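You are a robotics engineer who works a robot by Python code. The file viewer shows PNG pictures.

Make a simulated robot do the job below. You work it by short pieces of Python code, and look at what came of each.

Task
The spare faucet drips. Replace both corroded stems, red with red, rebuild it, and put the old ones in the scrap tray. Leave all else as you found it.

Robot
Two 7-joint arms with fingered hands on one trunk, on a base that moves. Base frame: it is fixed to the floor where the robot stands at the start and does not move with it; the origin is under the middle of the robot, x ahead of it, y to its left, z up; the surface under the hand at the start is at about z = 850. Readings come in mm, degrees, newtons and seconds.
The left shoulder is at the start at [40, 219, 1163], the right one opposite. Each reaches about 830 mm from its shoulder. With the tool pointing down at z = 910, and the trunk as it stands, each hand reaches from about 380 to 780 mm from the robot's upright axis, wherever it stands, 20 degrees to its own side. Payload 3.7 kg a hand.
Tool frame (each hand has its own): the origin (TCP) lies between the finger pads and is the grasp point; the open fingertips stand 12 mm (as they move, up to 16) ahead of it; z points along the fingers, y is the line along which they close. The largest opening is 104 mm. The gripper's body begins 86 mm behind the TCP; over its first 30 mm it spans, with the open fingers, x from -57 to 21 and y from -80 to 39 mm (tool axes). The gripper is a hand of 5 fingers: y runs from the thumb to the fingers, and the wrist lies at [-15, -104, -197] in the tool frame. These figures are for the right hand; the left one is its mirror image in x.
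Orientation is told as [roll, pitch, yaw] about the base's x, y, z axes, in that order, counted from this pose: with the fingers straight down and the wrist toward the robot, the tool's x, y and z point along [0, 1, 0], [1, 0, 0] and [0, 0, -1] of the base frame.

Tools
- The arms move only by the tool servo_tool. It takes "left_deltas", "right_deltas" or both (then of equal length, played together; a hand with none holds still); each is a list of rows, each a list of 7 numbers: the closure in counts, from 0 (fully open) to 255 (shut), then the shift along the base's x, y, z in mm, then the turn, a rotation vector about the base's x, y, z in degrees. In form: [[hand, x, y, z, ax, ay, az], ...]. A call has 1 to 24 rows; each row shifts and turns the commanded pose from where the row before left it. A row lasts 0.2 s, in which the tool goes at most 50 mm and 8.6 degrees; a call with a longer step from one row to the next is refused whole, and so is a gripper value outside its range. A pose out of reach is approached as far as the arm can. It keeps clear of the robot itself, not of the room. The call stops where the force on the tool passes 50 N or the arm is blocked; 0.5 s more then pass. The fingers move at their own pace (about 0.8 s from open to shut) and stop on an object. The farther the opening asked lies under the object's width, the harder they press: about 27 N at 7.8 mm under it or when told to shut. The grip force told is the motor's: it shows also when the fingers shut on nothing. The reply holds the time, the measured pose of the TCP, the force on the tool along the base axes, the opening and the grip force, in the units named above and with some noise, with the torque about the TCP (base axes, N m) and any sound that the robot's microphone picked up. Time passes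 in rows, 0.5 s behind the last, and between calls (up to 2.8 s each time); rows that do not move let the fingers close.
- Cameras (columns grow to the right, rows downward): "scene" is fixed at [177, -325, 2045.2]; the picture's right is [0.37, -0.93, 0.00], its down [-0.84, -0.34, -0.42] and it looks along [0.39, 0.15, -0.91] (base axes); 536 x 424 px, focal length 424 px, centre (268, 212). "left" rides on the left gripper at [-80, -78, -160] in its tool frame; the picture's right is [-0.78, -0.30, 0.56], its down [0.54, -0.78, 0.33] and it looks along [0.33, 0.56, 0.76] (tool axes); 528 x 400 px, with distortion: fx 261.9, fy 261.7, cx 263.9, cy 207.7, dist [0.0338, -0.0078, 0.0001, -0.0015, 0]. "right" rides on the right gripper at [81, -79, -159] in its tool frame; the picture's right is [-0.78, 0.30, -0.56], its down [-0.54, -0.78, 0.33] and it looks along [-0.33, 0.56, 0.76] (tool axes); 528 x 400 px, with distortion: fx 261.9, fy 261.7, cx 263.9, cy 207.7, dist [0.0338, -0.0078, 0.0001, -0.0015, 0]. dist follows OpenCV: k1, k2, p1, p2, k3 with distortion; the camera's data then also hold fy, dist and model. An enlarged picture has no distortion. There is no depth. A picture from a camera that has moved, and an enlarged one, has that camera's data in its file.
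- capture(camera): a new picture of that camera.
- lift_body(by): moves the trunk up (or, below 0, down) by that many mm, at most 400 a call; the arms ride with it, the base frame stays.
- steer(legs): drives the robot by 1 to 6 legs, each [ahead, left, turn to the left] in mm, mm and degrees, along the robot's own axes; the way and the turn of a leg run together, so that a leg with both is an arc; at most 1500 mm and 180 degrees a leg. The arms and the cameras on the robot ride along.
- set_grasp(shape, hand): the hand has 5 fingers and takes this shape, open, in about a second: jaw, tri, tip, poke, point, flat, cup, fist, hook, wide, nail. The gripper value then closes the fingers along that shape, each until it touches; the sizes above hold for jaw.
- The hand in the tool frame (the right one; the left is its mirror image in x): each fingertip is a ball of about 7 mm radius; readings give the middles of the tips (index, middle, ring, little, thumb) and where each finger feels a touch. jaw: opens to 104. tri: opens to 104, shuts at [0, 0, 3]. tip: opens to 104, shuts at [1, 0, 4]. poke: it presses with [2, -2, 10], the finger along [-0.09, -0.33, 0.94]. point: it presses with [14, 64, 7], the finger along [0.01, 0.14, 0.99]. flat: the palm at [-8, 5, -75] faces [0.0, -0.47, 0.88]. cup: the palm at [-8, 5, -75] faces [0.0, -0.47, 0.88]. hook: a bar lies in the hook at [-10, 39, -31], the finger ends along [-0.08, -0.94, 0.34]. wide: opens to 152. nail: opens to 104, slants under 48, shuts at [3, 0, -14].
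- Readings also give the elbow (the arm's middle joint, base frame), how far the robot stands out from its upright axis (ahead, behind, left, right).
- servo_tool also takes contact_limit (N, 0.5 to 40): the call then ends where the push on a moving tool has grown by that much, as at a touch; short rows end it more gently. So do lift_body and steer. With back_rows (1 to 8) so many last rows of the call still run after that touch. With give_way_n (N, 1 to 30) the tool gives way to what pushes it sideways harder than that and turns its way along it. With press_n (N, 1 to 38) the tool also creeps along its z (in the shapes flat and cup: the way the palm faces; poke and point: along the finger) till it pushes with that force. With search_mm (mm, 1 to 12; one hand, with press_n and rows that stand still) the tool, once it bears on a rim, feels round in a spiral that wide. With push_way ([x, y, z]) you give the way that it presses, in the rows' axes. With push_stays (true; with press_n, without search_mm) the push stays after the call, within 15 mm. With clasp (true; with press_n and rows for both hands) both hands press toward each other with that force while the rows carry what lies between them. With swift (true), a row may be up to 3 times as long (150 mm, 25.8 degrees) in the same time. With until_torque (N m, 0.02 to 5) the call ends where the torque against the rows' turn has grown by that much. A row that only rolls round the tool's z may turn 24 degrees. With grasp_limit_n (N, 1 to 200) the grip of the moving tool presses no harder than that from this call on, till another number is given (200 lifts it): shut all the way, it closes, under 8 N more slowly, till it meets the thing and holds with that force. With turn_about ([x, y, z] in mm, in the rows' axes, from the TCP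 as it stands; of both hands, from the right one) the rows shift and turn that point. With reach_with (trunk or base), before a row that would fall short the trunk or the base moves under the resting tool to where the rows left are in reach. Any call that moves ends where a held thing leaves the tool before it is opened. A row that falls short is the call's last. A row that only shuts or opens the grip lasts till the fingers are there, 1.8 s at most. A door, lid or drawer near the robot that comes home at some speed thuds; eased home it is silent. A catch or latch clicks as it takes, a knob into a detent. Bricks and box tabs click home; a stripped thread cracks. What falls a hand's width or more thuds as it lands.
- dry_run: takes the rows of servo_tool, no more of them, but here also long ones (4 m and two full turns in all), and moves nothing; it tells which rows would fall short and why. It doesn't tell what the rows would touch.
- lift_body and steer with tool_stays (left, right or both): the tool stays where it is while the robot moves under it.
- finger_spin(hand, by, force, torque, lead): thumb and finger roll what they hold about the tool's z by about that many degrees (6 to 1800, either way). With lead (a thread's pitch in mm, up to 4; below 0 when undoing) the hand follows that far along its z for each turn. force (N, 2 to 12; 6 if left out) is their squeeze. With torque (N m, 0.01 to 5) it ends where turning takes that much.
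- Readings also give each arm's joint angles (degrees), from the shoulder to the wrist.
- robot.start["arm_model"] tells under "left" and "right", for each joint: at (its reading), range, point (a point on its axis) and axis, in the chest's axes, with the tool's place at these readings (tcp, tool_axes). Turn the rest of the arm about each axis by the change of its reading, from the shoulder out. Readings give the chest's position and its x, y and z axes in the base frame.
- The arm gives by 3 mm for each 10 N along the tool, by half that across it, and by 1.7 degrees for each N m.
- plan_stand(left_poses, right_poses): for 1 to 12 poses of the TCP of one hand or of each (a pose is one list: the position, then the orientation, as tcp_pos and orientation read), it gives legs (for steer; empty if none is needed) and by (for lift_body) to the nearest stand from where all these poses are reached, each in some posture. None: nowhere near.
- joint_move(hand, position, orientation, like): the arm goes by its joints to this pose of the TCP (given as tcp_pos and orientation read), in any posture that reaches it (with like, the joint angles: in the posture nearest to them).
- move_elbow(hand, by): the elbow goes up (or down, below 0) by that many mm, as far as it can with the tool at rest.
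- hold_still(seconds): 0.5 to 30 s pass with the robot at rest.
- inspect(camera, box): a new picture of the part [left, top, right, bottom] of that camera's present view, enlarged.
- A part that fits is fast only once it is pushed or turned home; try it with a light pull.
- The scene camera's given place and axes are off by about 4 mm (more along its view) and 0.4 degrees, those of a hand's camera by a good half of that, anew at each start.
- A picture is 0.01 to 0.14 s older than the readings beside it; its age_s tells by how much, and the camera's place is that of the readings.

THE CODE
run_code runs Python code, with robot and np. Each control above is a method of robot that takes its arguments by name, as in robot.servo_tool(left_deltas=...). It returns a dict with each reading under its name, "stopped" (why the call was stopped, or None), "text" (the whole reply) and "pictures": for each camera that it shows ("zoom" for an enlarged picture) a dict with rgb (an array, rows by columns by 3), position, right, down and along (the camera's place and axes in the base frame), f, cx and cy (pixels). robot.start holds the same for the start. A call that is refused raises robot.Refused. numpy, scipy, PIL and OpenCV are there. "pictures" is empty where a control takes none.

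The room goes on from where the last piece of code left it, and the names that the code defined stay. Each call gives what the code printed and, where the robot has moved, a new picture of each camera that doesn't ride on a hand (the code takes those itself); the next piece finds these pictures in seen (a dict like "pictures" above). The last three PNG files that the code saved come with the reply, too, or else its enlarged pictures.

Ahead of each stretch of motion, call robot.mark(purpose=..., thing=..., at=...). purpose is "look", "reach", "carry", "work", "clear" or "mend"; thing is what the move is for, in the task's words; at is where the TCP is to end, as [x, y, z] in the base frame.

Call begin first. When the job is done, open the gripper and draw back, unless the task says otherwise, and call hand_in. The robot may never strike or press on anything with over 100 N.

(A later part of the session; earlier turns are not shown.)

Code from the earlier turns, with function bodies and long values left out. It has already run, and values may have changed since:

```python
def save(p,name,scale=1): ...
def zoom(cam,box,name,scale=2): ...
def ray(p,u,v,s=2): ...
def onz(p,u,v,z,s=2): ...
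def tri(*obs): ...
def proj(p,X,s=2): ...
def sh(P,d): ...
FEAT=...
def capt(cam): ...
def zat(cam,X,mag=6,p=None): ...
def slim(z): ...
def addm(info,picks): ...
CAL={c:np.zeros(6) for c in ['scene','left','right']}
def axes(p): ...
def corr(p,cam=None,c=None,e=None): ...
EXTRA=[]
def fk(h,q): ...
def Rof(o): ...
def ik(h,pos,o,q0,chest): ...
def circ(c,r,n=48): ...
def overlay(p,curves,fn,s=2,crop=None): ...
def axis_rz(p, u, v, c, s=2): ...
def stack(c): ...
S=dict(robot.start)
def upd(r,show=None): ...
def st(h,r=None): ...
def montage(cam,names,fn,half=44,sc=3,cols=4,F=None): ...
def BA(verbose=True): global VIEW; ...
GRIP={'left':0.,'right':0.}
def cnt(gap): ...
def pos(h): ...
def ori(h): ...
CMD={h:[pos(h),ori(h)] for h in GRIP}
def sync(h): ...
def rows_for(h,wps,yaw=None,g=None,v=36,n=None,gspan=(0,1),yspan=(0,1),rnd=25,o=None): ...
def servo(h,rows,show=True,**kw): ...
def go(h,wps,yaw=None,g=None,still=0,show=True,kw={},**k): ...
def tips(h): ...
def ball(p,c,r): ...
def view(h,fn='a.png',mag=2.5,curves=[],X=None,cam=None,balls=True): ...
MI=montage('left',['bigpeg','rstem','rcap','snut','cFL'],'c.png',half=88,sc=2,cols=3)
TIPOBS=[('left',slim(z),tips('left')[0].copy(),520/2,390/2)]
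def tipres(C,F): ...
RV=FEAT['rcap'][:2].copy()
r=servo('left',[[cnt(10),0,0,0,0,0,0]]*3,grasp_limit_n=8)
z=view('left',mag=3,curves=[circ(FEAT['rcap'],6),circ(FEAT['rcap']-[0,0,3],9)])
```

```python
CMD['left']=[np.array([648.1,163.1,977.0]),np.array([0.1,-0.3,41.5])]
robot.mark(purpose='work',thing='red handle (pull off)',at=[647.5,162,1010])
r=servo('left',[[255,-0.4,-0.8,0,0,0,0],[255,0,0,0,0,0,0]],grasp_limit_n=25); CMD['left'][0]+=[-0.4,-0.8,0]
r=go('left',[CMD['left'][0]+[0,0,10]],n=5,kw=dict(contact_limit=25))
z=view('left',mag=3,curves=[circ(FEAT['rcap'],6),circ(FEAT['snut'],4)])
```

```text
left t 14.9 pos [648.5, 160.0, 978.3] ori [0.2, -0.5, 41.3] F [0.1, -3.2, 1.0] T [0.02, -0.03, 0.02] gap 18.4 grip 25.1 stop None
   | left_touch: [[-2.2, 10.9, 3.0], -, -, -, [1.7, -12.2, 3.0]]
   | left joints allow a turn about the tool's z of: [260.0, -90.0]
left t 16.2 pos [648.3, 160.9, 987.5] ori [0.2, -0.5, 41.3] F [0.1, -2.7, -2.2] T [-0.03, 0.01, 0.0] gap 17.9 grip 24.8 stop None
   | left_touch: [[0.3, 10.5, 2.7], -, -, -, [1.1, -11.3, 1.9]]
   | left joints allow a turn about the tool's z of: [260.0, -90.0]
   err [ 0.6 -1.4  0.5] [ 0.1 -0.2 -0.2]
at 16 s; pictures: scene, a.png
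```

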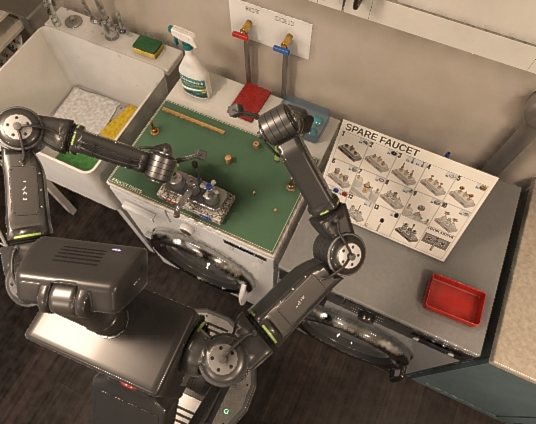

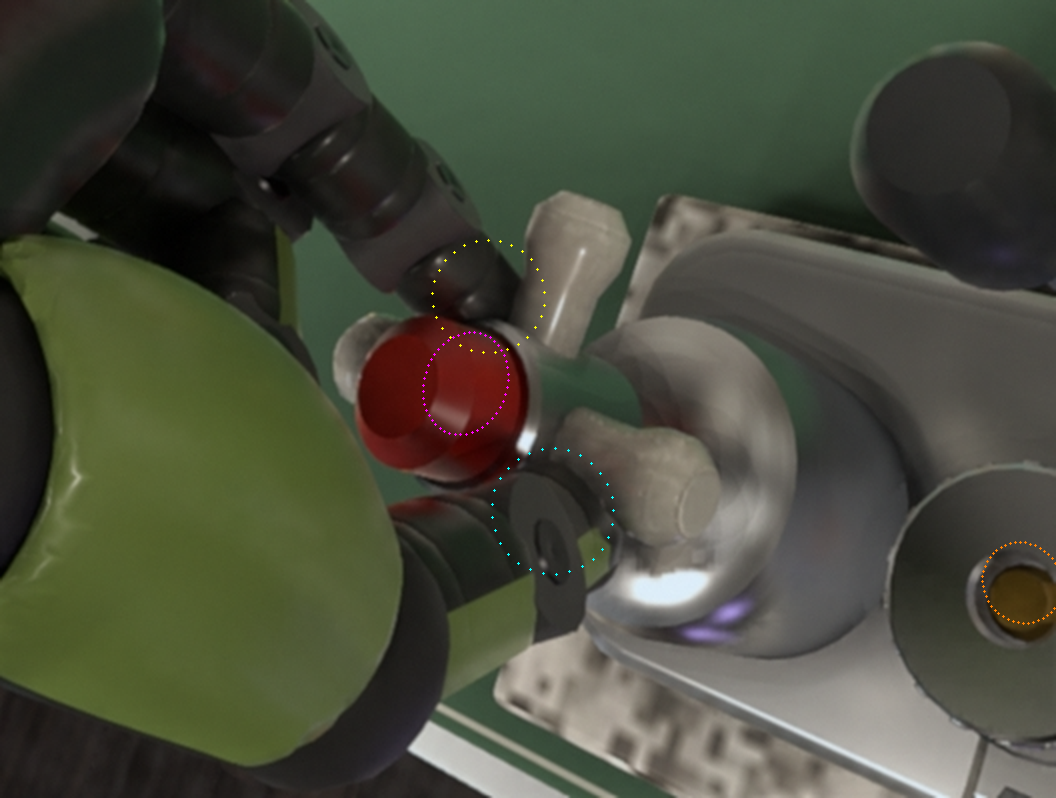

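```python
ch=np.array(S['chest position'])
PL={'cover':[655,262],'handle':[750,258],'nut':[650,345],'old':[735,345]}
PR={'cover':[625,-64],'handle':[790,-62],'nut':[618,-145],'old':[702,-102]}
for h,PP,y in (('left',PL,41.5),('right',PR,-48.5),('right',PR,-30)):
    for k,v in list(PP.items())+[('new',FEAT['rstem' if h=='left' else 'bstem'][:2])]:
        q,e,m,el=ik(h,np.array([*v,880]),[0,0,y],np.array(S[h+'_joint angles']),ch); print(h,y,k,q.round(0),round(e,1),round(m),el.round(0))
robot.mark(purpose='carry',thing='red handle',at=[*PL['handle'],881])
c=CMD['left'][0]
r=go('left',[c+[0,-1,22]],n=5)
z=view('left',mag=3,curves=[circ(FEAT['snut'],4)])
```

```text
left 41.5 cover [  90.   51. -107.  116.   47.  -88.  113.] 0.0 27 [ 435.  453. 1158.]
left 41.5 handle [  88.   41. -103.   93.   50.  -81.  102.] 0.0 34 [ 473.  412. 1150.]
left 41.5 nut [  84.   65. -101.  116.   44.  -81.  101.] 0.0 28 [ 370.  498. 1147.]
left 41.5 old [ 85.  54. -99.  96.  48. -76.  93.] 0.0 39 [ 422.  463. 1145.]
left 41.5 new [ 84.  41. -98.  71.  52. -70.  83.] 0.0 45 [ 472.  412. 1138.]
right -48.5 cover [ 100.   10. -118.  105. -109.   92.  -34.] 0.0 23 [ 533. -256. 1213.]
right -48.5 handle [  89.    3. -107.   61. -118.   87.  -68.] 0.0 26 [ 539. -220. 1153.]
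right -48.5 nut [ 100.   25. -119.  116. -117.   93.  -38.] 0.0 22 [ 513. -340. 1205.]
right -48.5 old [  95.   16. -114.   93. -116.   90.  -51.] 0.0 25 [ 531. -290. 1186.]
right -48.5 new [  90.   19. -107.   73. -121.   84.  -70.] 0.0 31 [ 528. -303. 1158.]
right -30 cover [  98.   16. -115.  112. -122.   89.  -49.] 0.0 26 [ 529. -293. 1197.]
right -30 handle [  89.   11. -105.   72. -124.   78.  -80.] 0.0 34 [ 536. -260. 1152.]
right -30 nut [  95.   33. -114.  122. -129.   90.  -55.] 0.0 22 [ 496. -379. 1181.]
right -30 old [  93.   23. -110.  100. -126.   85.  -66.] 0.0 30 [ 520. -328. 1171.]
right -30 new [  88.   25. -104.   81. -127.   76.  -84.] 0.0 37 [ 516. -339. 1152.]
left t 17.6 pos [649.0, 160.7, 1010.1] ori [0.2, -0.5, 41.5] F [0.0, 0.4, -0.5] T [-0.05, 0.02, -0.01] gap 18.7 grip 11.0 stop None
   | left_touch: [[-0.5, 11.4, 3.5], -, -, -, [0.3, -11.5, 1.6]]
   | left joints allow a turn about the tool's z of: [260.0, -90.0]
   err [ 1.3 -0.6  1.1] [ 0.1 -0.2  0. ]
at 18 s; pictures: scene, a.png
```

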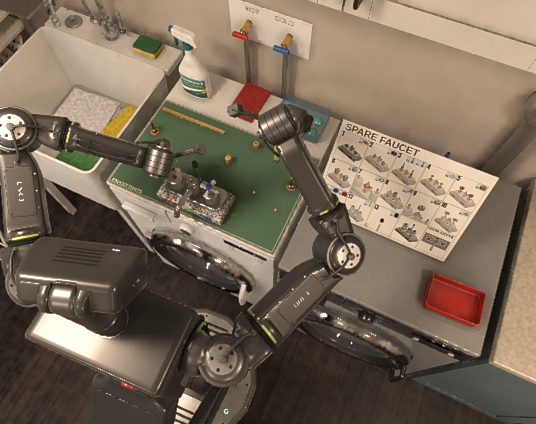

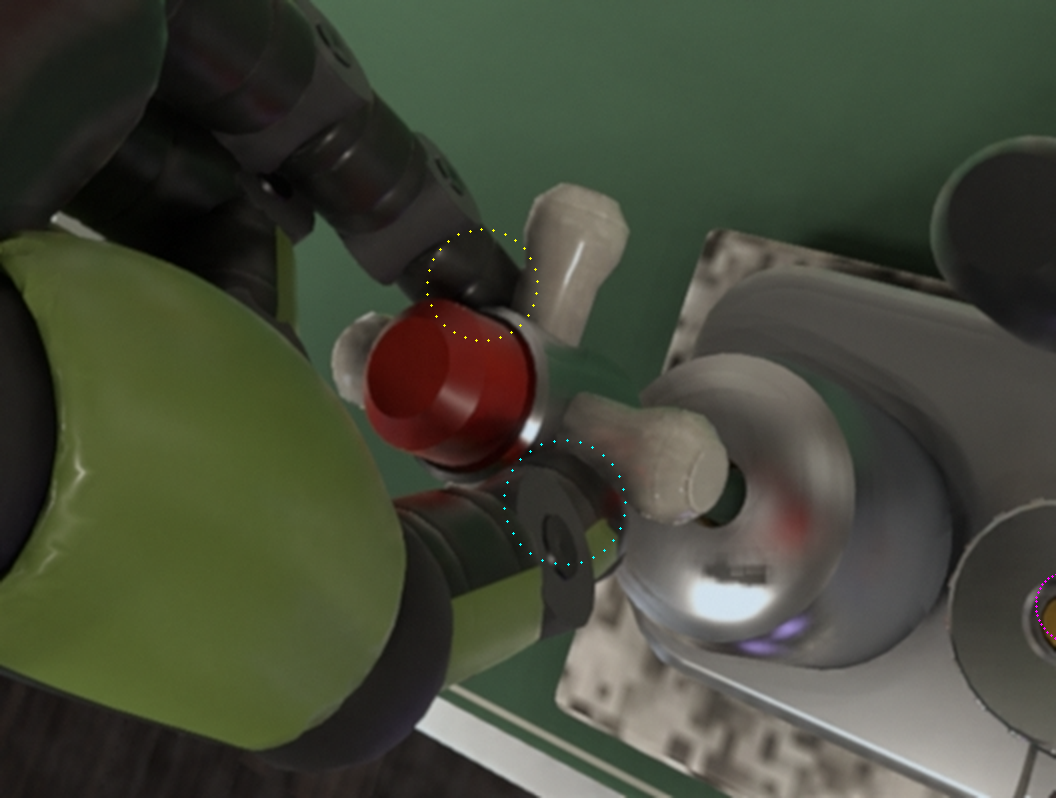

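```python
REC={}
REC['L_handle_on']=dict(cmd=np.array([647.7,161.3,977.0]),meas=np.array([648.4,160.4,978.3]),pic=z)
x,y=PL['handle']; c=CMD['left'][0]
r=go('left',[c+[4,6,8],[x,y,1000],[x,y,890]],rnd=45)
r=go('left',[[x,y,872]],n=9,kw=dict(contact_limit=3))
z=view('left',mag=3)
```

```text
left t 19.7 pos [749.4, 257.2, 889.8] ori [0.2, -0.5, 41.3] F [0.8, 0.7, -1.3] T [0.02, 0.02, 0.01] gap 18.4 grip 11.1 stop None
   | left_touch: [[-1.2, 10.7, 2.0], -, -, -, [1.1, -11.2, 3.2]]
   | left joints allow a turn about the tool's z of: [60.0, -100.0]
   err [-0.6 -0.8 -0.2] [ 0.1 -0.2 -0.2]
left t 21.4 pos [750.1, 257.7, 881.5] ori [0.2, -0.5, 41.5] F [0.1, 0.1, 0.2] T [-0.01, -0.02, -0.01] gap 19.5 grip 14.5 stop stopped in row 6 (left hand): the force on the tool changed by as much as was asked; the commanded pose now lies on the row's line, as far along as the tool got
   | left_touch: [[-0.9, 9.7, 3.0], -, -, -, [0.1, -12.1, 2.7]]
   | left joints allow a turn about the tool's z of: [60.0, -100.0]
   | stopped in row 6 (left hand): the force on the tool changed by as much as was asked; the commanded pose now lies on the row's line, as far along as the tool got
STOPPED stopped in row 6 (left hand): the force on the tool changed by as much as was asked; the commanded pose now lies on the row's line, as far along as the tool got
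at 21 s; pictures: scene, a.png
```

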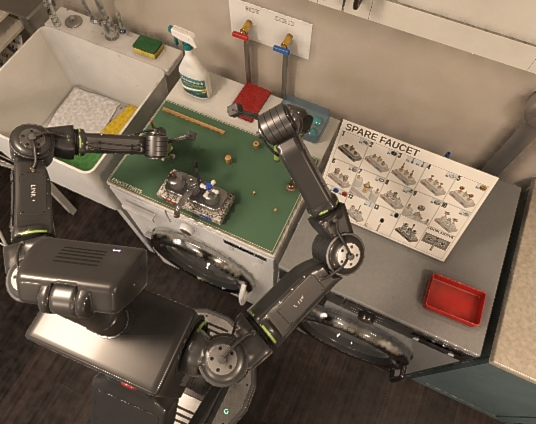

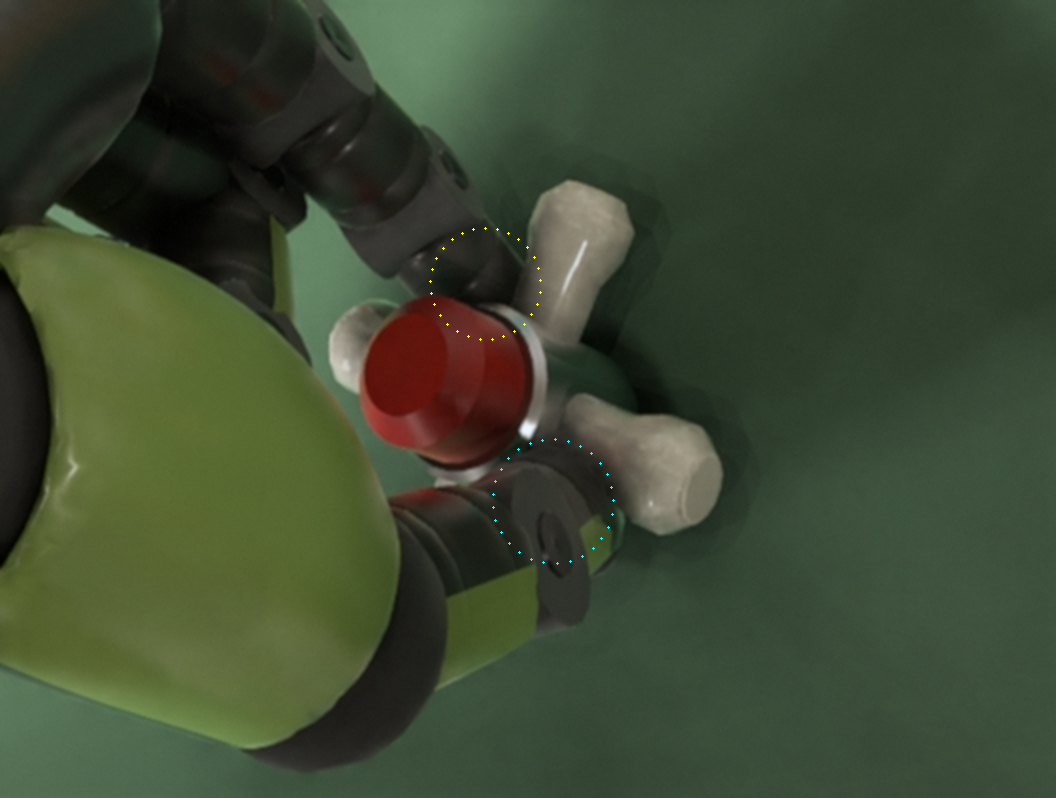

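```python
def go(h,wps,yaw=None,g=None,still=0,show=True,kw={},pre=[],**k):
    p0,o0=CMD[h]; gsave=GRIP[h]
    if pre: GRIP[h]=pre[-1][0]
    rows,p1,o1,g1=rows_for(h,wps,yaw,g,**k); rows=list(pre)+rows+[[g1,0,0,0,0,0,0]]*still
    for i in range(0,len(rows),24):
        r=servo(h,rows[i:i+24],show=show and i+24>=len(rows),**kw)
        if r['stopped']:
            if not show: print('STOPPED',r['stopped'][:60])
            if 'changed by as much' in r['stopped'] and len(wps)==1:
                d=(p1-p0)/np.linalg.norm(p1-p0); CMD[h]=[p0+d*((pos(h)-p0)@d),o0]
            else: sync(h)
            return r
    CMD[h]=[p1,o1]
    if 'press_n' in kw: CMD[h][0]=np.r_[p1[:2],pos(h)[2]]
    if 'give_way_n' in kw or 'search_mm' in kw: sync(h)
    if show: print('   err',pos(h)-p1,ori(h)-o1)
    return r
def st(h,r=None):
    r=r or S
    print(h,'t',S['clock'],'pos',S[h+'_tcp_pos'],'ori',S[h+'_orientation'],'F',S[h+'_force'],('mean',r[h+'_mean force']) if h+'_mean force' in r else '','T',S[h+'_torque'],'gap',S[h+'_finger_gap'],'grip',S[h+'_grasp_force'])
    known=('clock','left_','right_','trunk travel','robot x','stands out','chest ','left joints','right joints')
    for l in r['text'].split('\n'):
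        if not l.startswith(known) or (l.startswith(h) and 'touch' in l.split(':')[0]): print('   |',l)
def hold(g,n=1): return [[float(g),0,0,0,0,0,0]]*n
CMD['left']=[np.array([750,258,881.5]),np.array([0.1,-0.3,41.5])]
REC['L_handle_park']=dict(cmd=CMD['left'][0].copy(),meas=pos('left'),pic=z)
robot.mark(purpose='clear',thing='red handle',at=[750,258,930])
servo('left',hold(cnt(38)))
z=view('left','b.png',mag=3)
robot.mark(purpose='reach',thing='cover of the red valve',at=[*RV,990])
r=go('left',[[750,258,1010],[*RV,1025],[*RV,995]],g=cnt(66),gspan=(0.25,0.8),rnd=50)
z=view('left',mag=3,X=[*RV,960],curves=[circ(FEAT['snut'],4),circ([*RV,946],20),circ([*RV,970],4)])
```

```text
left t 22.7 pos [749.0, 257.9, 880.5] ori [0.3, -0.5, 41.4] F [-0.1, 0.7, 0.6] ('mean', [0.25, -0.31, 0.31]) T [0.01, -0.01, -0.04] gap 37.8 grip 0.1
left t 25.0 pos [648.3, 160.2, 995.0] ori [0.2, -0.5, 41.5] F [-1.0, 0.2, 0.7]  T [-0.01, 0.05, 0.03] gap 65.7 grip 0.0
   err [ 1.1 -1.1  0. ] [ 0.1 -0.2  0. ]
at 25 s; pictures: scene, b.png, a.png
```

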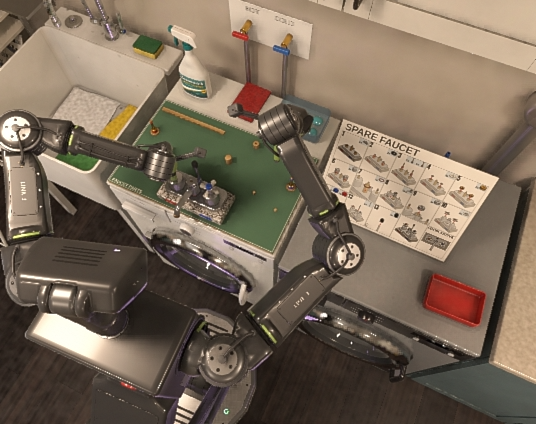

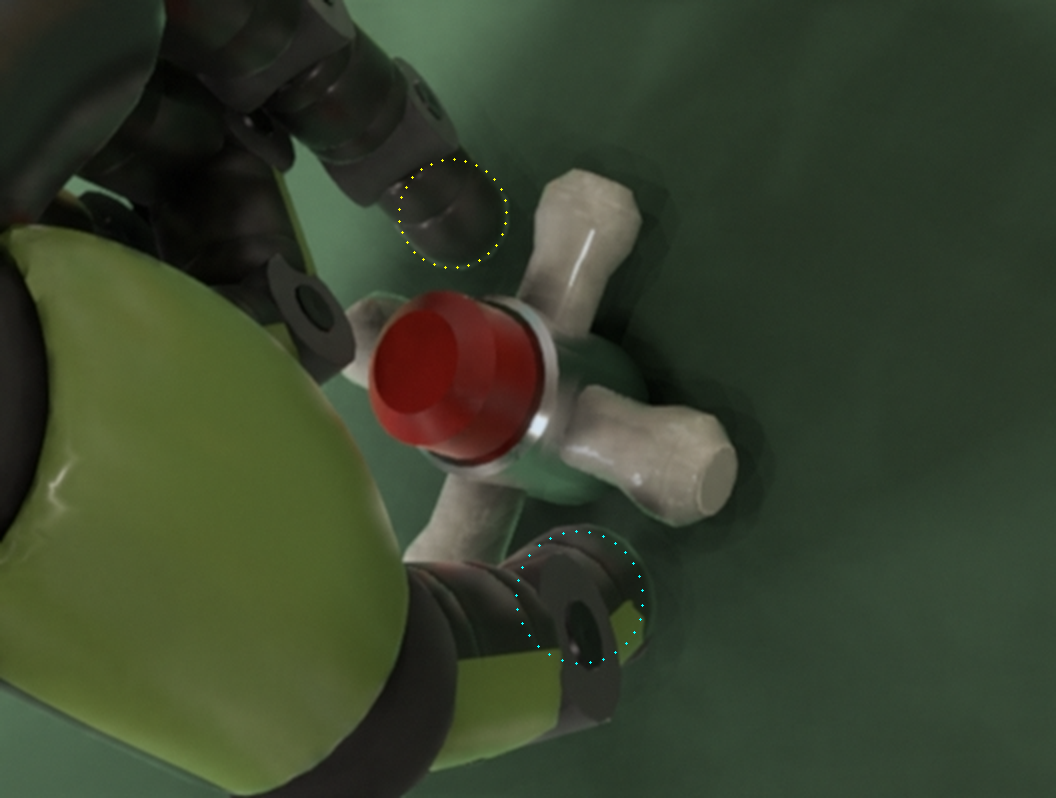

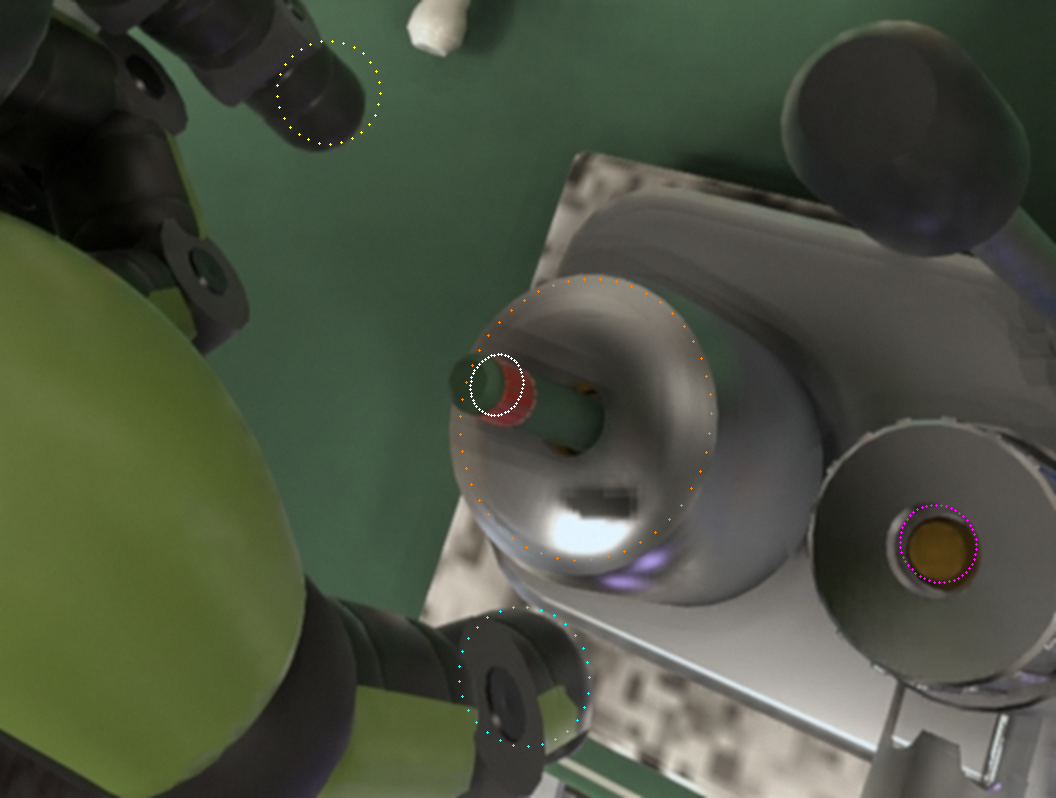

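```python
ZC=z
robot.mark(purpose='reach',thing='cover of the red valve',at=[*RV,939])
r=go('left',[[646.6,162.0,939]],g=cnt(56),v=22)
r=servo('left',hold(cnt(30),3),grasp_limit_n=10)
z=view('left','b.png',mag=3,curves=[circ([*RV,946],20),circ([*RV,974.5],4)])
REC['L_cover_on']=dict(cmd=CMD['left'][0].copy(),meas=pos('left'),pic=z)
robot.mark(purpose='carry',thing='cover of the red valve',at=[*PL['cover'],890])
r=go('left',[CMD['left'][0]+[0,0,10]],n=4,kw=dict(contact_limit=12))
z=view('left',mag=3)
```

```text
left t 26.3 pos [646.8, 160.7, 938.8] ori [0.1, -0.5, 41.4] F [0.4, -0.1, 0.6]  T [-0.02, -0.03, 0.02] gap 54.1 grip 0.1
   err [ 0.2 -1.3 -0.2] [ 0.  -0.2 -0.1]
left t 27.8 pos [646.0, 161.4, 939.0] ori [0.1, -0.5, 41.4] F [-2.1, -0.3, -1.0] ('mean', [-0.7, -0.14, 0.08]) T [-0.04, -0.02, -0.01] gap 39.5 grip 10.4
   | left_touch: [[-0.3, 21.4, 3.5], [2.0, -1.1, -37.7], -, -, [-0.2, -22.9, 3.0]]
left t 28.9 pos [645.7, 161.0, 948.5] ori [0.1, -0.5, 41.4] F [-2.3, -1.3, -1.1]  T [0.0, 0.0, 0.03] gap 39.0 grip 10.5
   | left_touch: [[0.1, 21.3, 3.9], -, -, -, [0.5, -22.9, 3.1]]
   err [-0.9 -1.  -0.5] [ 0.  -0.2 -0.1]
at 29 s; pictures: scene, b.png, a.png
```

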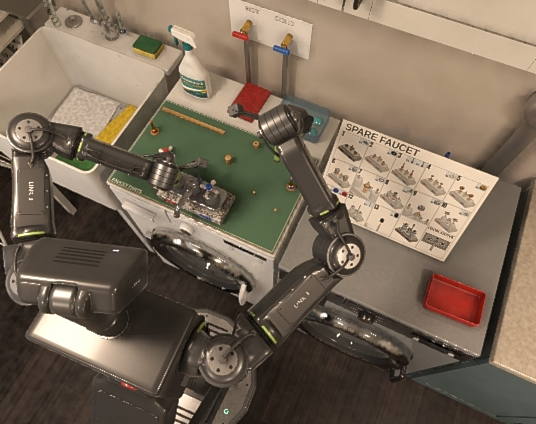

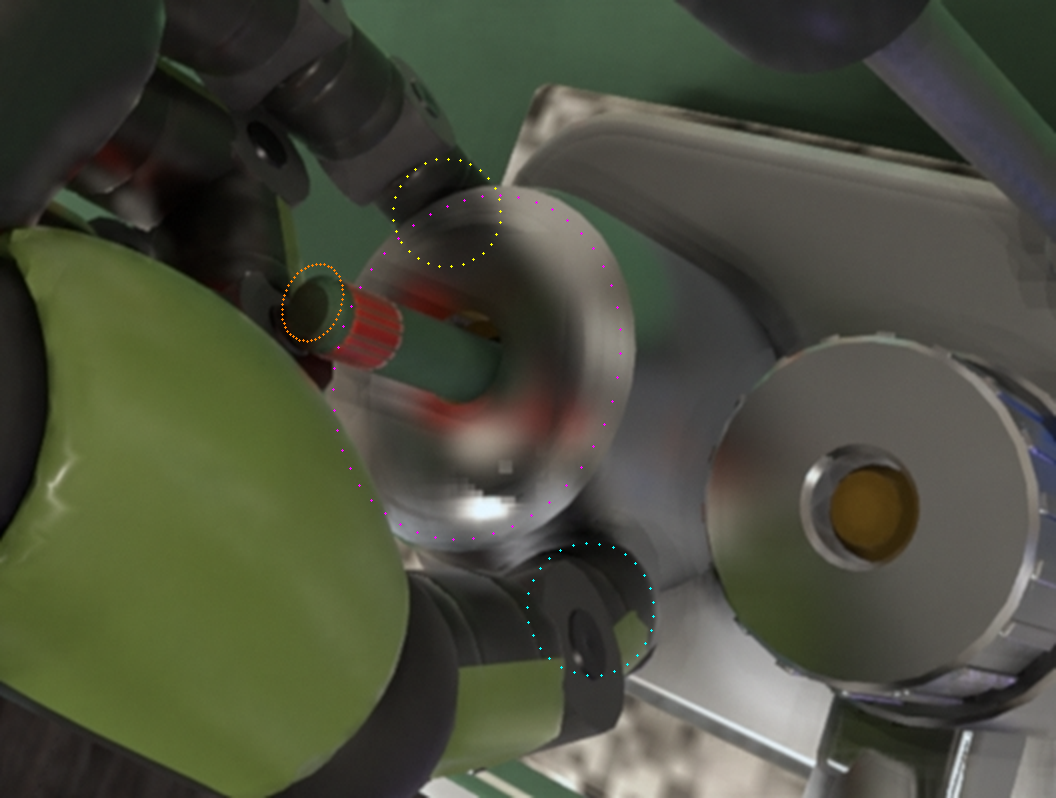

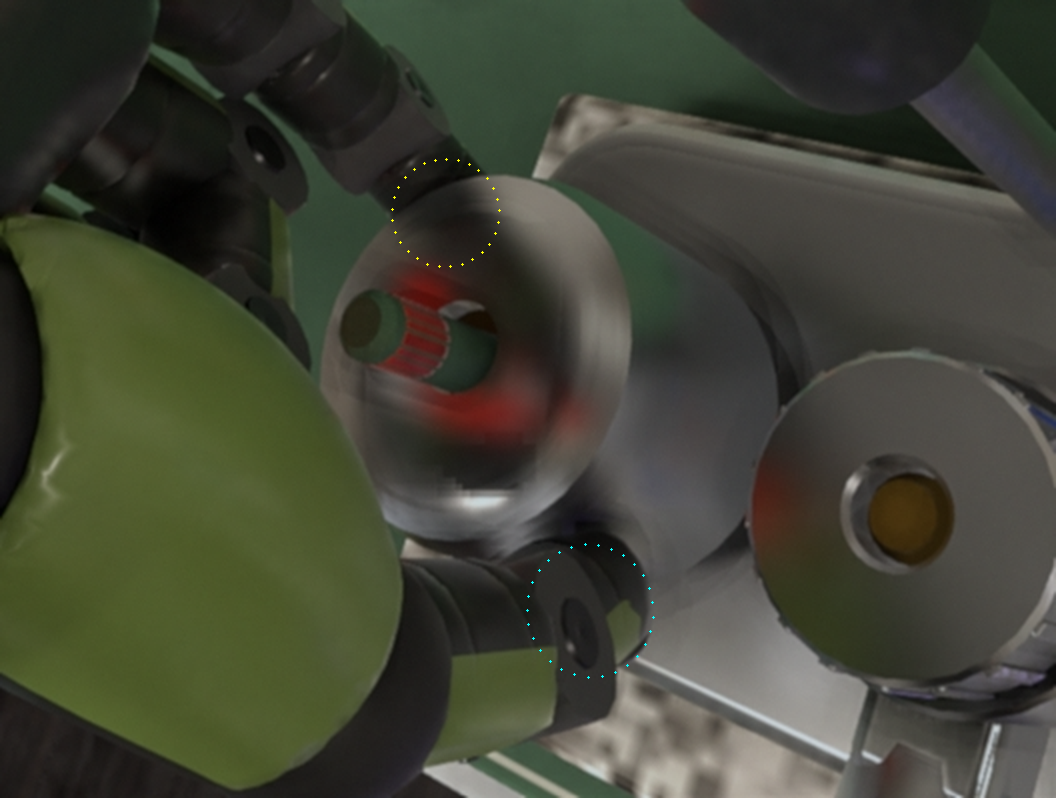

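```python
x,y=PL['cover']; c=CMD['left'][0]
r=go('left',[c+[-0.6,-0.3,68]],v=20)
z=view('left','b.png',mag=2.5)
r=go('left',[[x-4,y-5,1022],[x,y,899]],rnd=50)
r=go('left',[[x,y,880]],n=9,kw=dict(contact_limit=3))
z=view('left',mag=3)
```

```text
left t 30.4 pos [644.4, 162.9, 1017.6] ori [0.3, -0.6, 41.6] F [-0.4, 0.1, -0.4]  T [-0.01, 0.01, 0.04] gap 39.0 grip 10.1
   | left_touch: [[-0.2, 22.0, 3.6], -, -, -, [0.4, -23.1, 2.4]]
   err [-1.6  1.2  0.6] [ 0.2 -0.3  0.1]
left t 32.2 pos [652.5, 261.7, 899.1] ori [0.3, -0.6, 41.4] F [1.1, 0.6, -0.9]  T [-0.03, 0.02, -0.01] gap 39.0 grip 9.9
   | left_touch: [[0.3, 22.5, 4.5], -, -, -, [0.6, -22.6, 2.7]]
   err [-2.5 -0.3  0.1] [ 0.2 -0.3 -0.1]
left t 34.0 pos [655.5, 261.1, 889.9] ori [0.2, -0.6, 41.4] F [-0.2, 0.4, 0.5]  T [0.02, 0.0, -0.01] gap 39.0 grip 9.9
   | left_touch: [[0.1, 22.1, 4.0], -, -, -, [0.0, -23.3, 2.5]]
   | stopped in row 7 (left hand): the force on the tool changed by as much as was asked; the commanded pose now lies on the row's line, as far along as the tool got
at 34 s; pictures: scene, b.png, a.png
```

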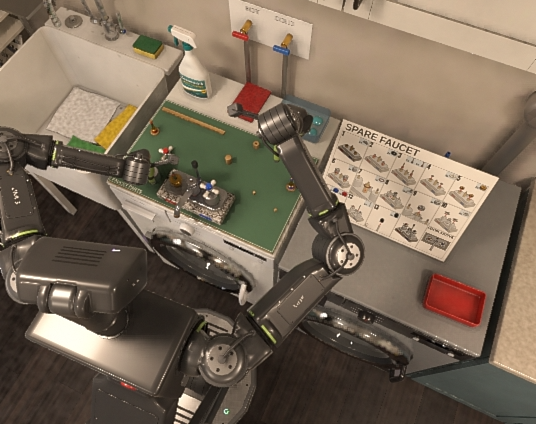

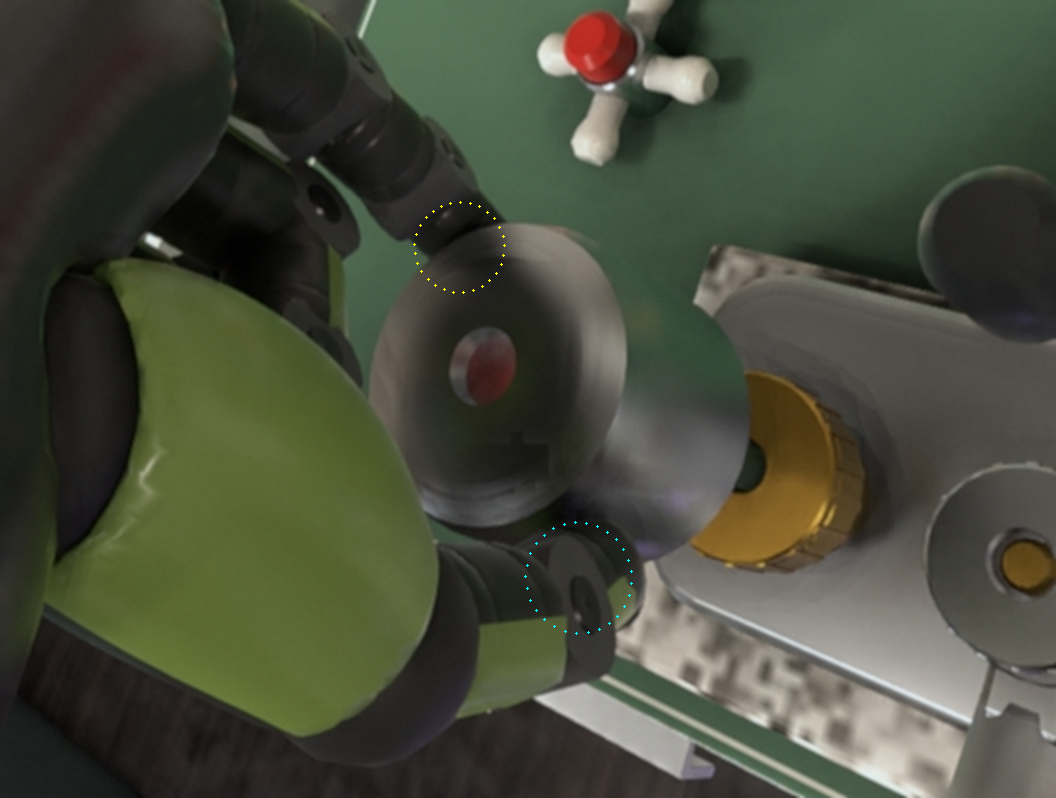

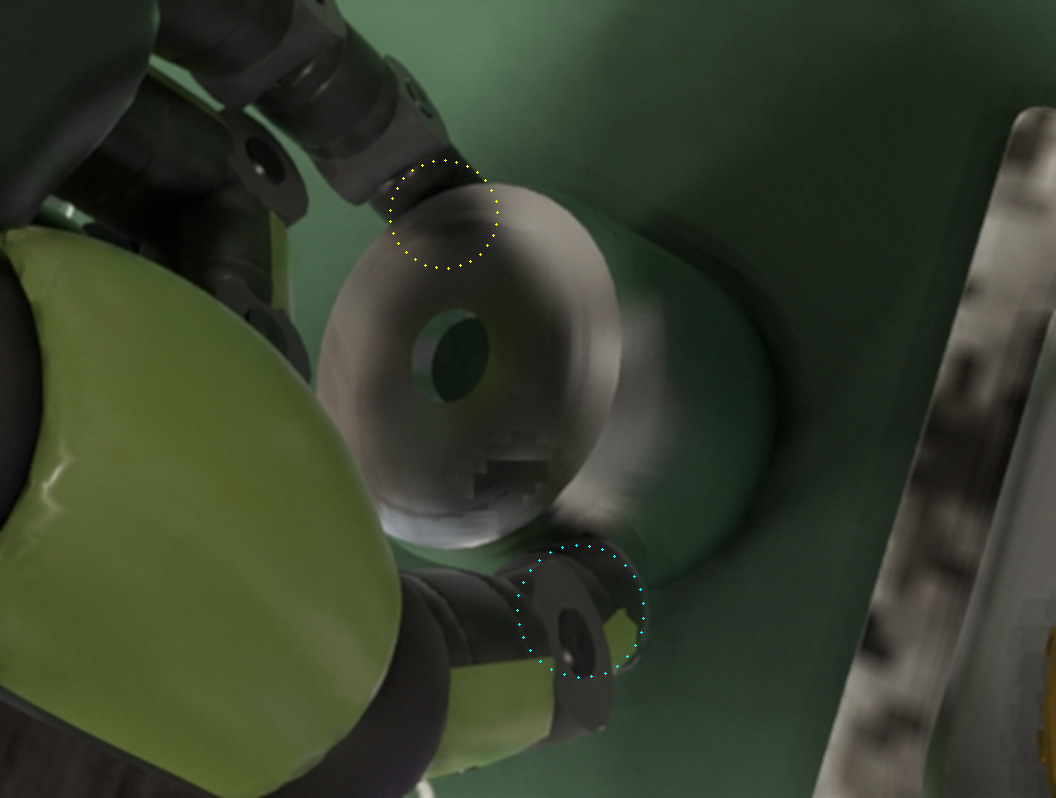

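```python
REC['L_cover_park']=dict(cmd=CMD['left'][0].copy(),meas=pos('left'),pic=z)
robot.mark(purpose='clear',thing='cover of the red valve',at=[655,262,930])
servo('left',hold(cnt(58)))
def nutc(c,zt=941,zb=929,r=18): return [circ([*c,zt],r),circ([*c,zb],r),circ([*c,976],3),circ([*c,910],13)]
zl=zat('left',[*RV,940],2.5); overlay(zl,nutc(RV),'a.png')
zs=zat('scene',[*RV,940],9); overlay(zs,nutc(RV),'b.png')
```

```text
left t 35.3 pos [655.4, 261.0, 889.8] ori [0.2, -0.6, 41.4] F [-1.5, -0.8, 0.1] ('mean', [-0.28, 0.27, 0.28]) T [0.01, 0.02, 0.02] gap 59.2 grip 0.1
at 35 s; pictures: scene, a.png, b.png
```

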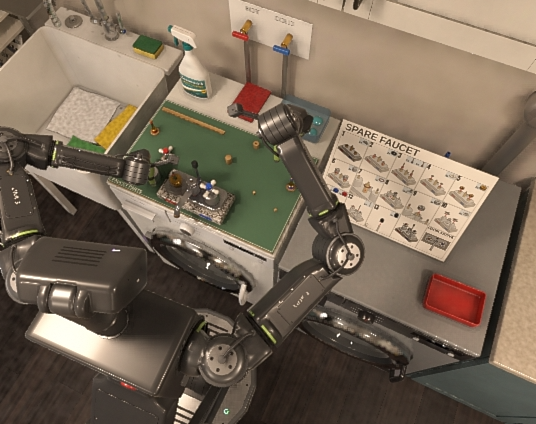

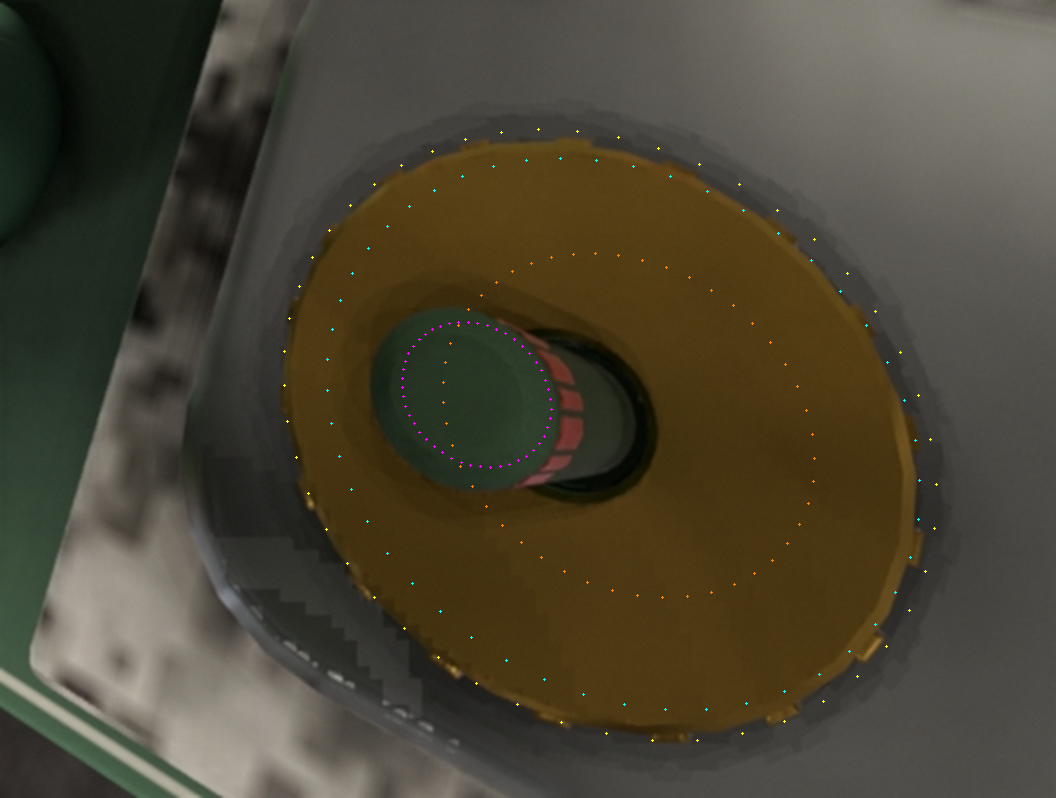

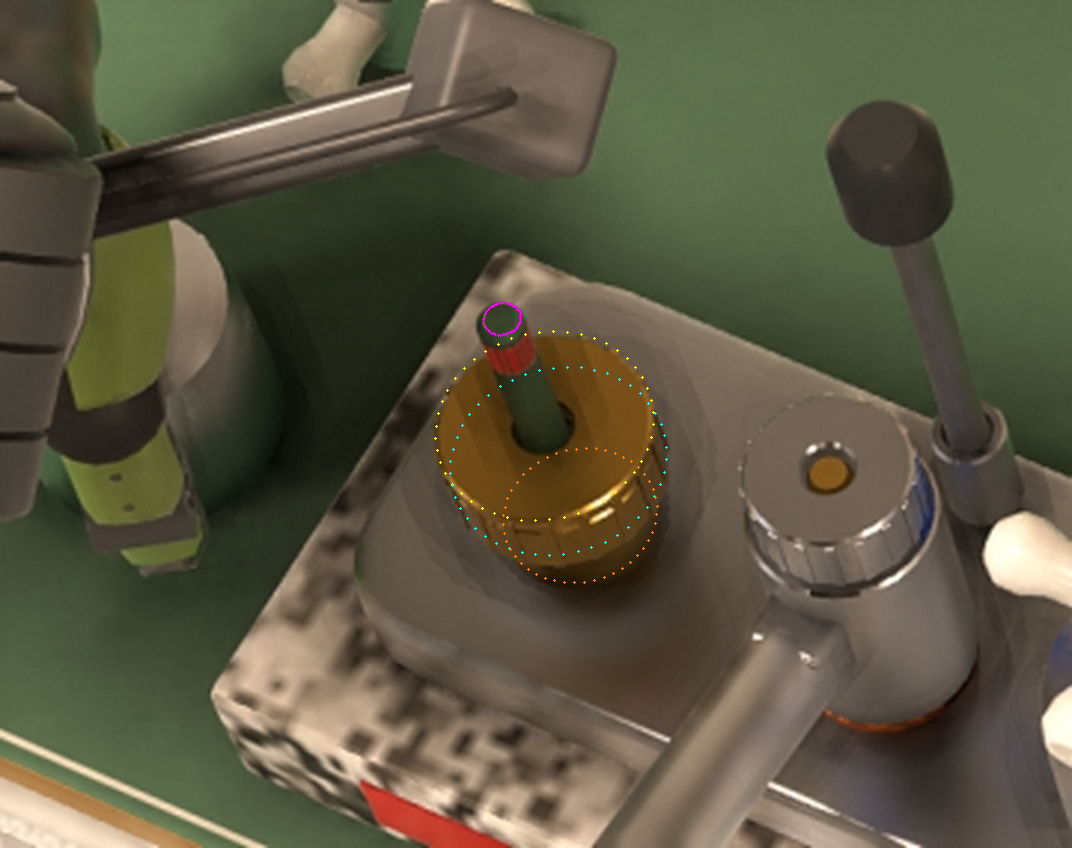

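```python
robot.mark(purpose='reach',thing='nut of the red valve',at=[647,161.2,939.5])
r=go('left',[[655,262,1005],[647,161.6,1010],[647,161.6,958]],g=cnt(48),gspan=(0.3,0.9),rnd=35)
r=go('left',[[647,161.6,939.8]],n=4)
z=view('left',mag=3,curves=nutc(RV,940.5,926.5,17.3))
```

```text
left t 37.4 pos [645.4, 162.6, 956.1] ori [0.2, -0.5, 41.5] F [-0.6, 0.2, 0.6]  T [-0.03, -0.02, -0.02] gap 47.2 grip 0.0
   err [-1.6  1.  -1.9] [ 0.1 -0.2  0. ]
left t 38.5 pos [648.4, 162.7, 937.7] ori [0.2, -0.5, 41.5] F [0.0, 0.7, 1.1]  T [-0.07, -0.02, 0.02] gap 47.2 grip 0.0
   | left_touch: [-, [3.1, -0.6, -38.3], -, -, -]
   err [ 1.4  1.1 -2.1] [ 0.1 -0.2  0. ]
at 39 s; pictures: scene, a.png
```

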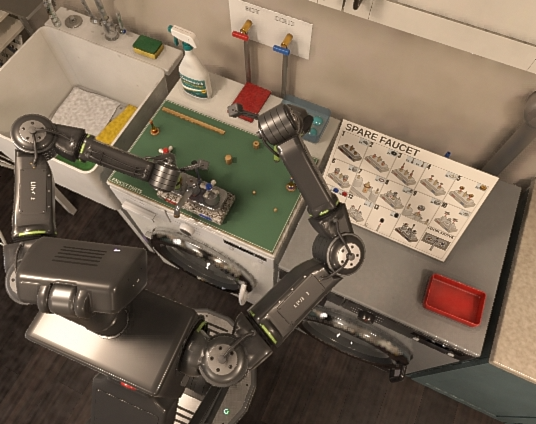

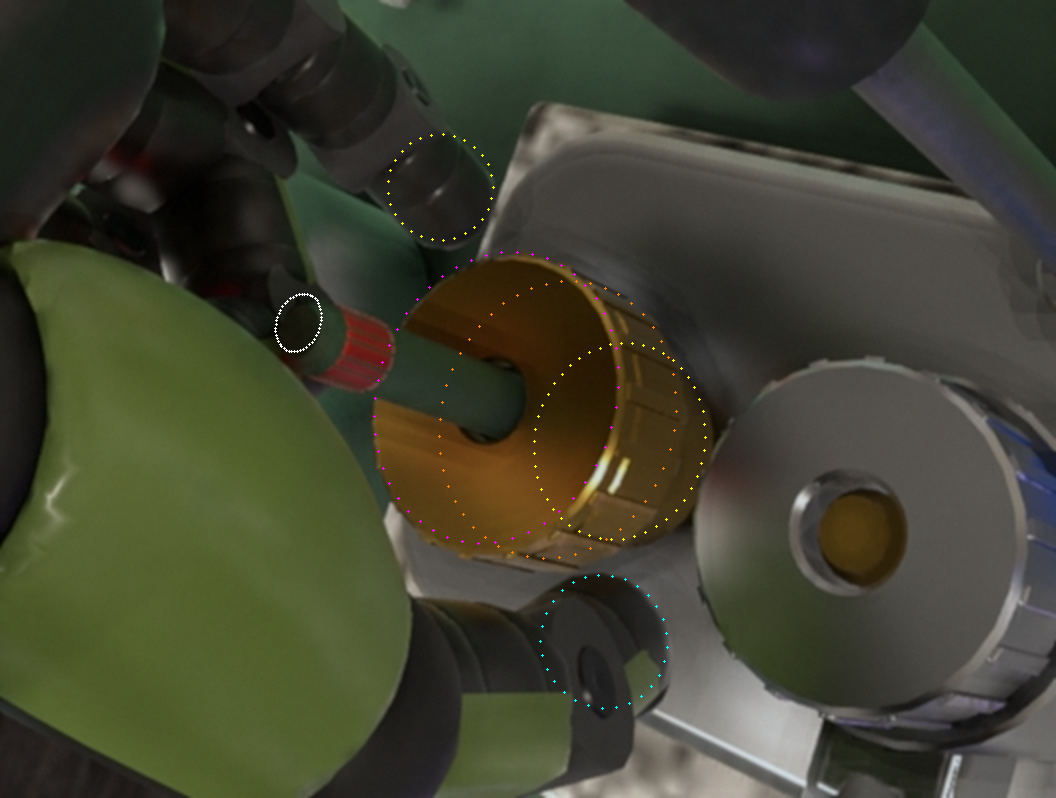

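```python
CMD['left'][0]=np.array([647,161.6,937.8])
r=go('left',[[646.2,160.2,939.2]],n=2,g=cnt(40))
robot.mark(purpose='work',thing='nut of the red valve (undo)',at=[647,161,943])
r=upd(robot.finger_spin(hand='left',by=-360,force=9,lead=-1.5),'left')
print(S['left_fingertips'])
z2=view('left',mag=3,curves=nutc(RV,940.5,926.5,17.3))
```

```text
left t 39.4 pos [645.1, 160.7, 940.4] ori [0.1, -0.5, 41.5] F [-0.8, 1.0, 1.8]  T [-0.02, -0.03, -0.02] gap 37.1 grip 0.1
   | left_touch: [-, [3.0, 1.6, -31.3], -, -, -]
   err [-1.1  0.5  1.2] [ 0.  -0.2  0. ]
left t 79.5 pos [647.4, 159.1, 941.6] ori [0.3, -0.9, 102.2] F [0.9, -0.6, -0.1] ('mean', [-0.39, 0.18, 0.38]) T [-0.06, -0.04, 0.01] gap 36.9 grip 0.0
   | fingers rolled: -360.0
   | strokes: 4
[[-0.7, 26.2, 3.4], [8.4, -2.3, -56.2], [25.1, -6.3, -63.6], [37.4, -6.2, -70.3], [1.6, -27.9, 2.8]]
at 80 s; pictures: scene, a.png
```

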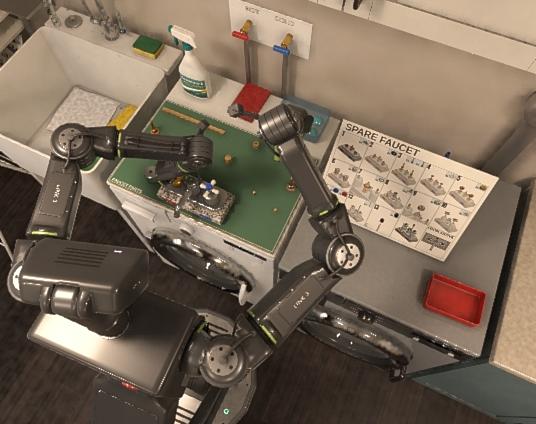

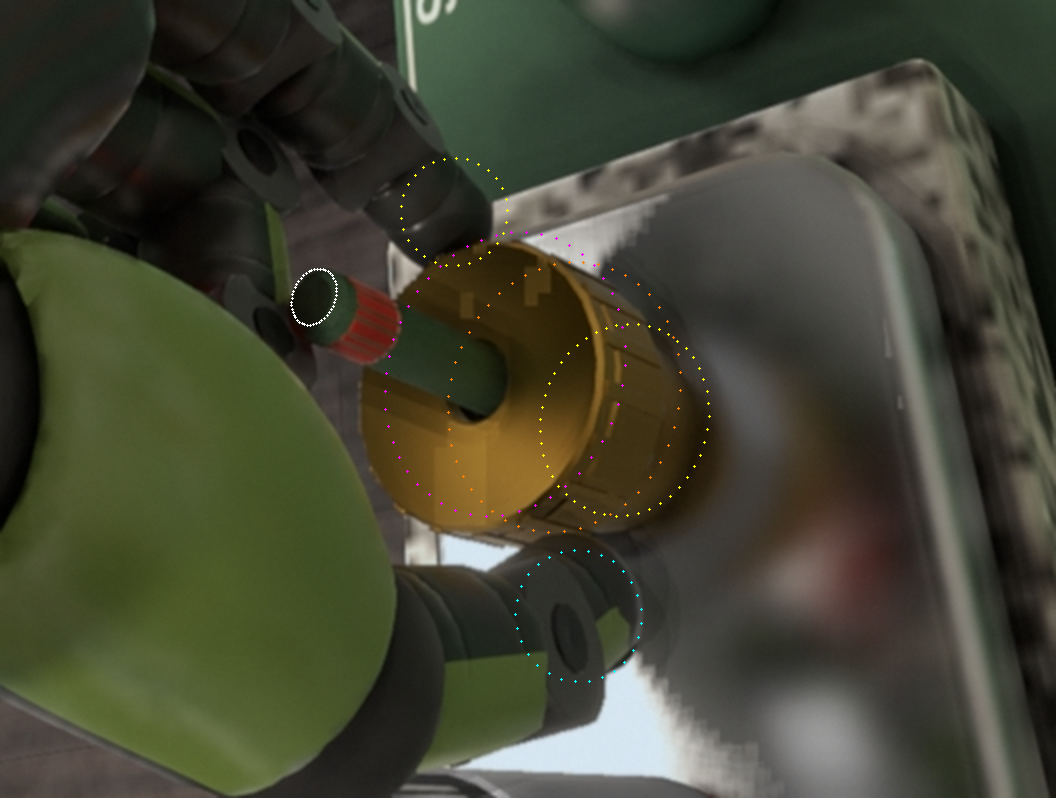

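```python
print(r['text'])
zs=zat('scene',[*RV,970],6); overlay(zs,nutc(RV,940.5,926.5,17.3),'b.png')
p=capt('left'); p['cam']='left'; save(p,'c.png',2)
z3=zat('left',[*RV,945],5); overlay(z3,[circ([*RV,944],17.3),circ([*RV,944],4.7),circ([*RV,976],3),circ([*RV,910],13)],'a.png')
```

```text
clock: 79.5
left_tcp_pos: [647.4, 159.1, 941.6]
left_orientation: [0.3, -0.9, 102.2]
left_force: [0.9, -0.6, -0.1]
left_mean force: [-0.39, 0.18, 0.38]
left_torque: [-0.06, -0.04, 0.01]
left_finger_gap: 36.9
left_grasp_force: 0.0
left_shape: tip
left_fingertips: [[-0.7, 26.2, 3.4], [8.4, -2.3, -56.2], [25.1, -6.3, -63.6], [37.4, -6.2, -70.3], [1.6, -27.9, 2.8]]
left_joint angles: [99.6, 19.1, -106.4, 88.6, 92.2, -114.3, 168.2]
left_elbow: [521.3, 306.5, 1202.5]
right_tcp_pos: [746.3, -145.2, 1178.8]
right_orientation: [0.0, 0.2, 0.3]
right_force: [0.0, 0.3, -0.1]
right_mean force: [-0.19, 0.29, -0.08]
right_torque: [-0.02, 0.03, -0.01]
right_finger_gap: 104.1
right_grasp_force: 0.0
right_shape: tip
right_fingertips: [[0.2, 57.8, 1.5], [-8.9, -3.8, -47.0], [-25.1, -7.2, -54.5], [-36.2, -8.5, -60.9], [-0.7, -60.4, 2.1]]
right_joint angles: [96.1, 28.0, -55.3, 85.3, -119.5, 104.6, -135.0]
right_elbow: [506.7, -352.1, 1196.1]
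trunk travel left (down, up): [-393.0, 78.0]
robot x, y, heading: [183.0, 3.8, 0.4]
stands out: [633.0, 347.0, 375.0, 433.0]
chest position: [184.1, -0.1, 1155.8]
chest axes: [[1.0, 0.0047, -0.0029], [-0.0047, 1.0, 0.0004], [0.0029, -0.0003, 1.0]]
fingers rolled: -360.0
strokes: 4
at 80 s; pictures: b.png, c.png, a.png
```

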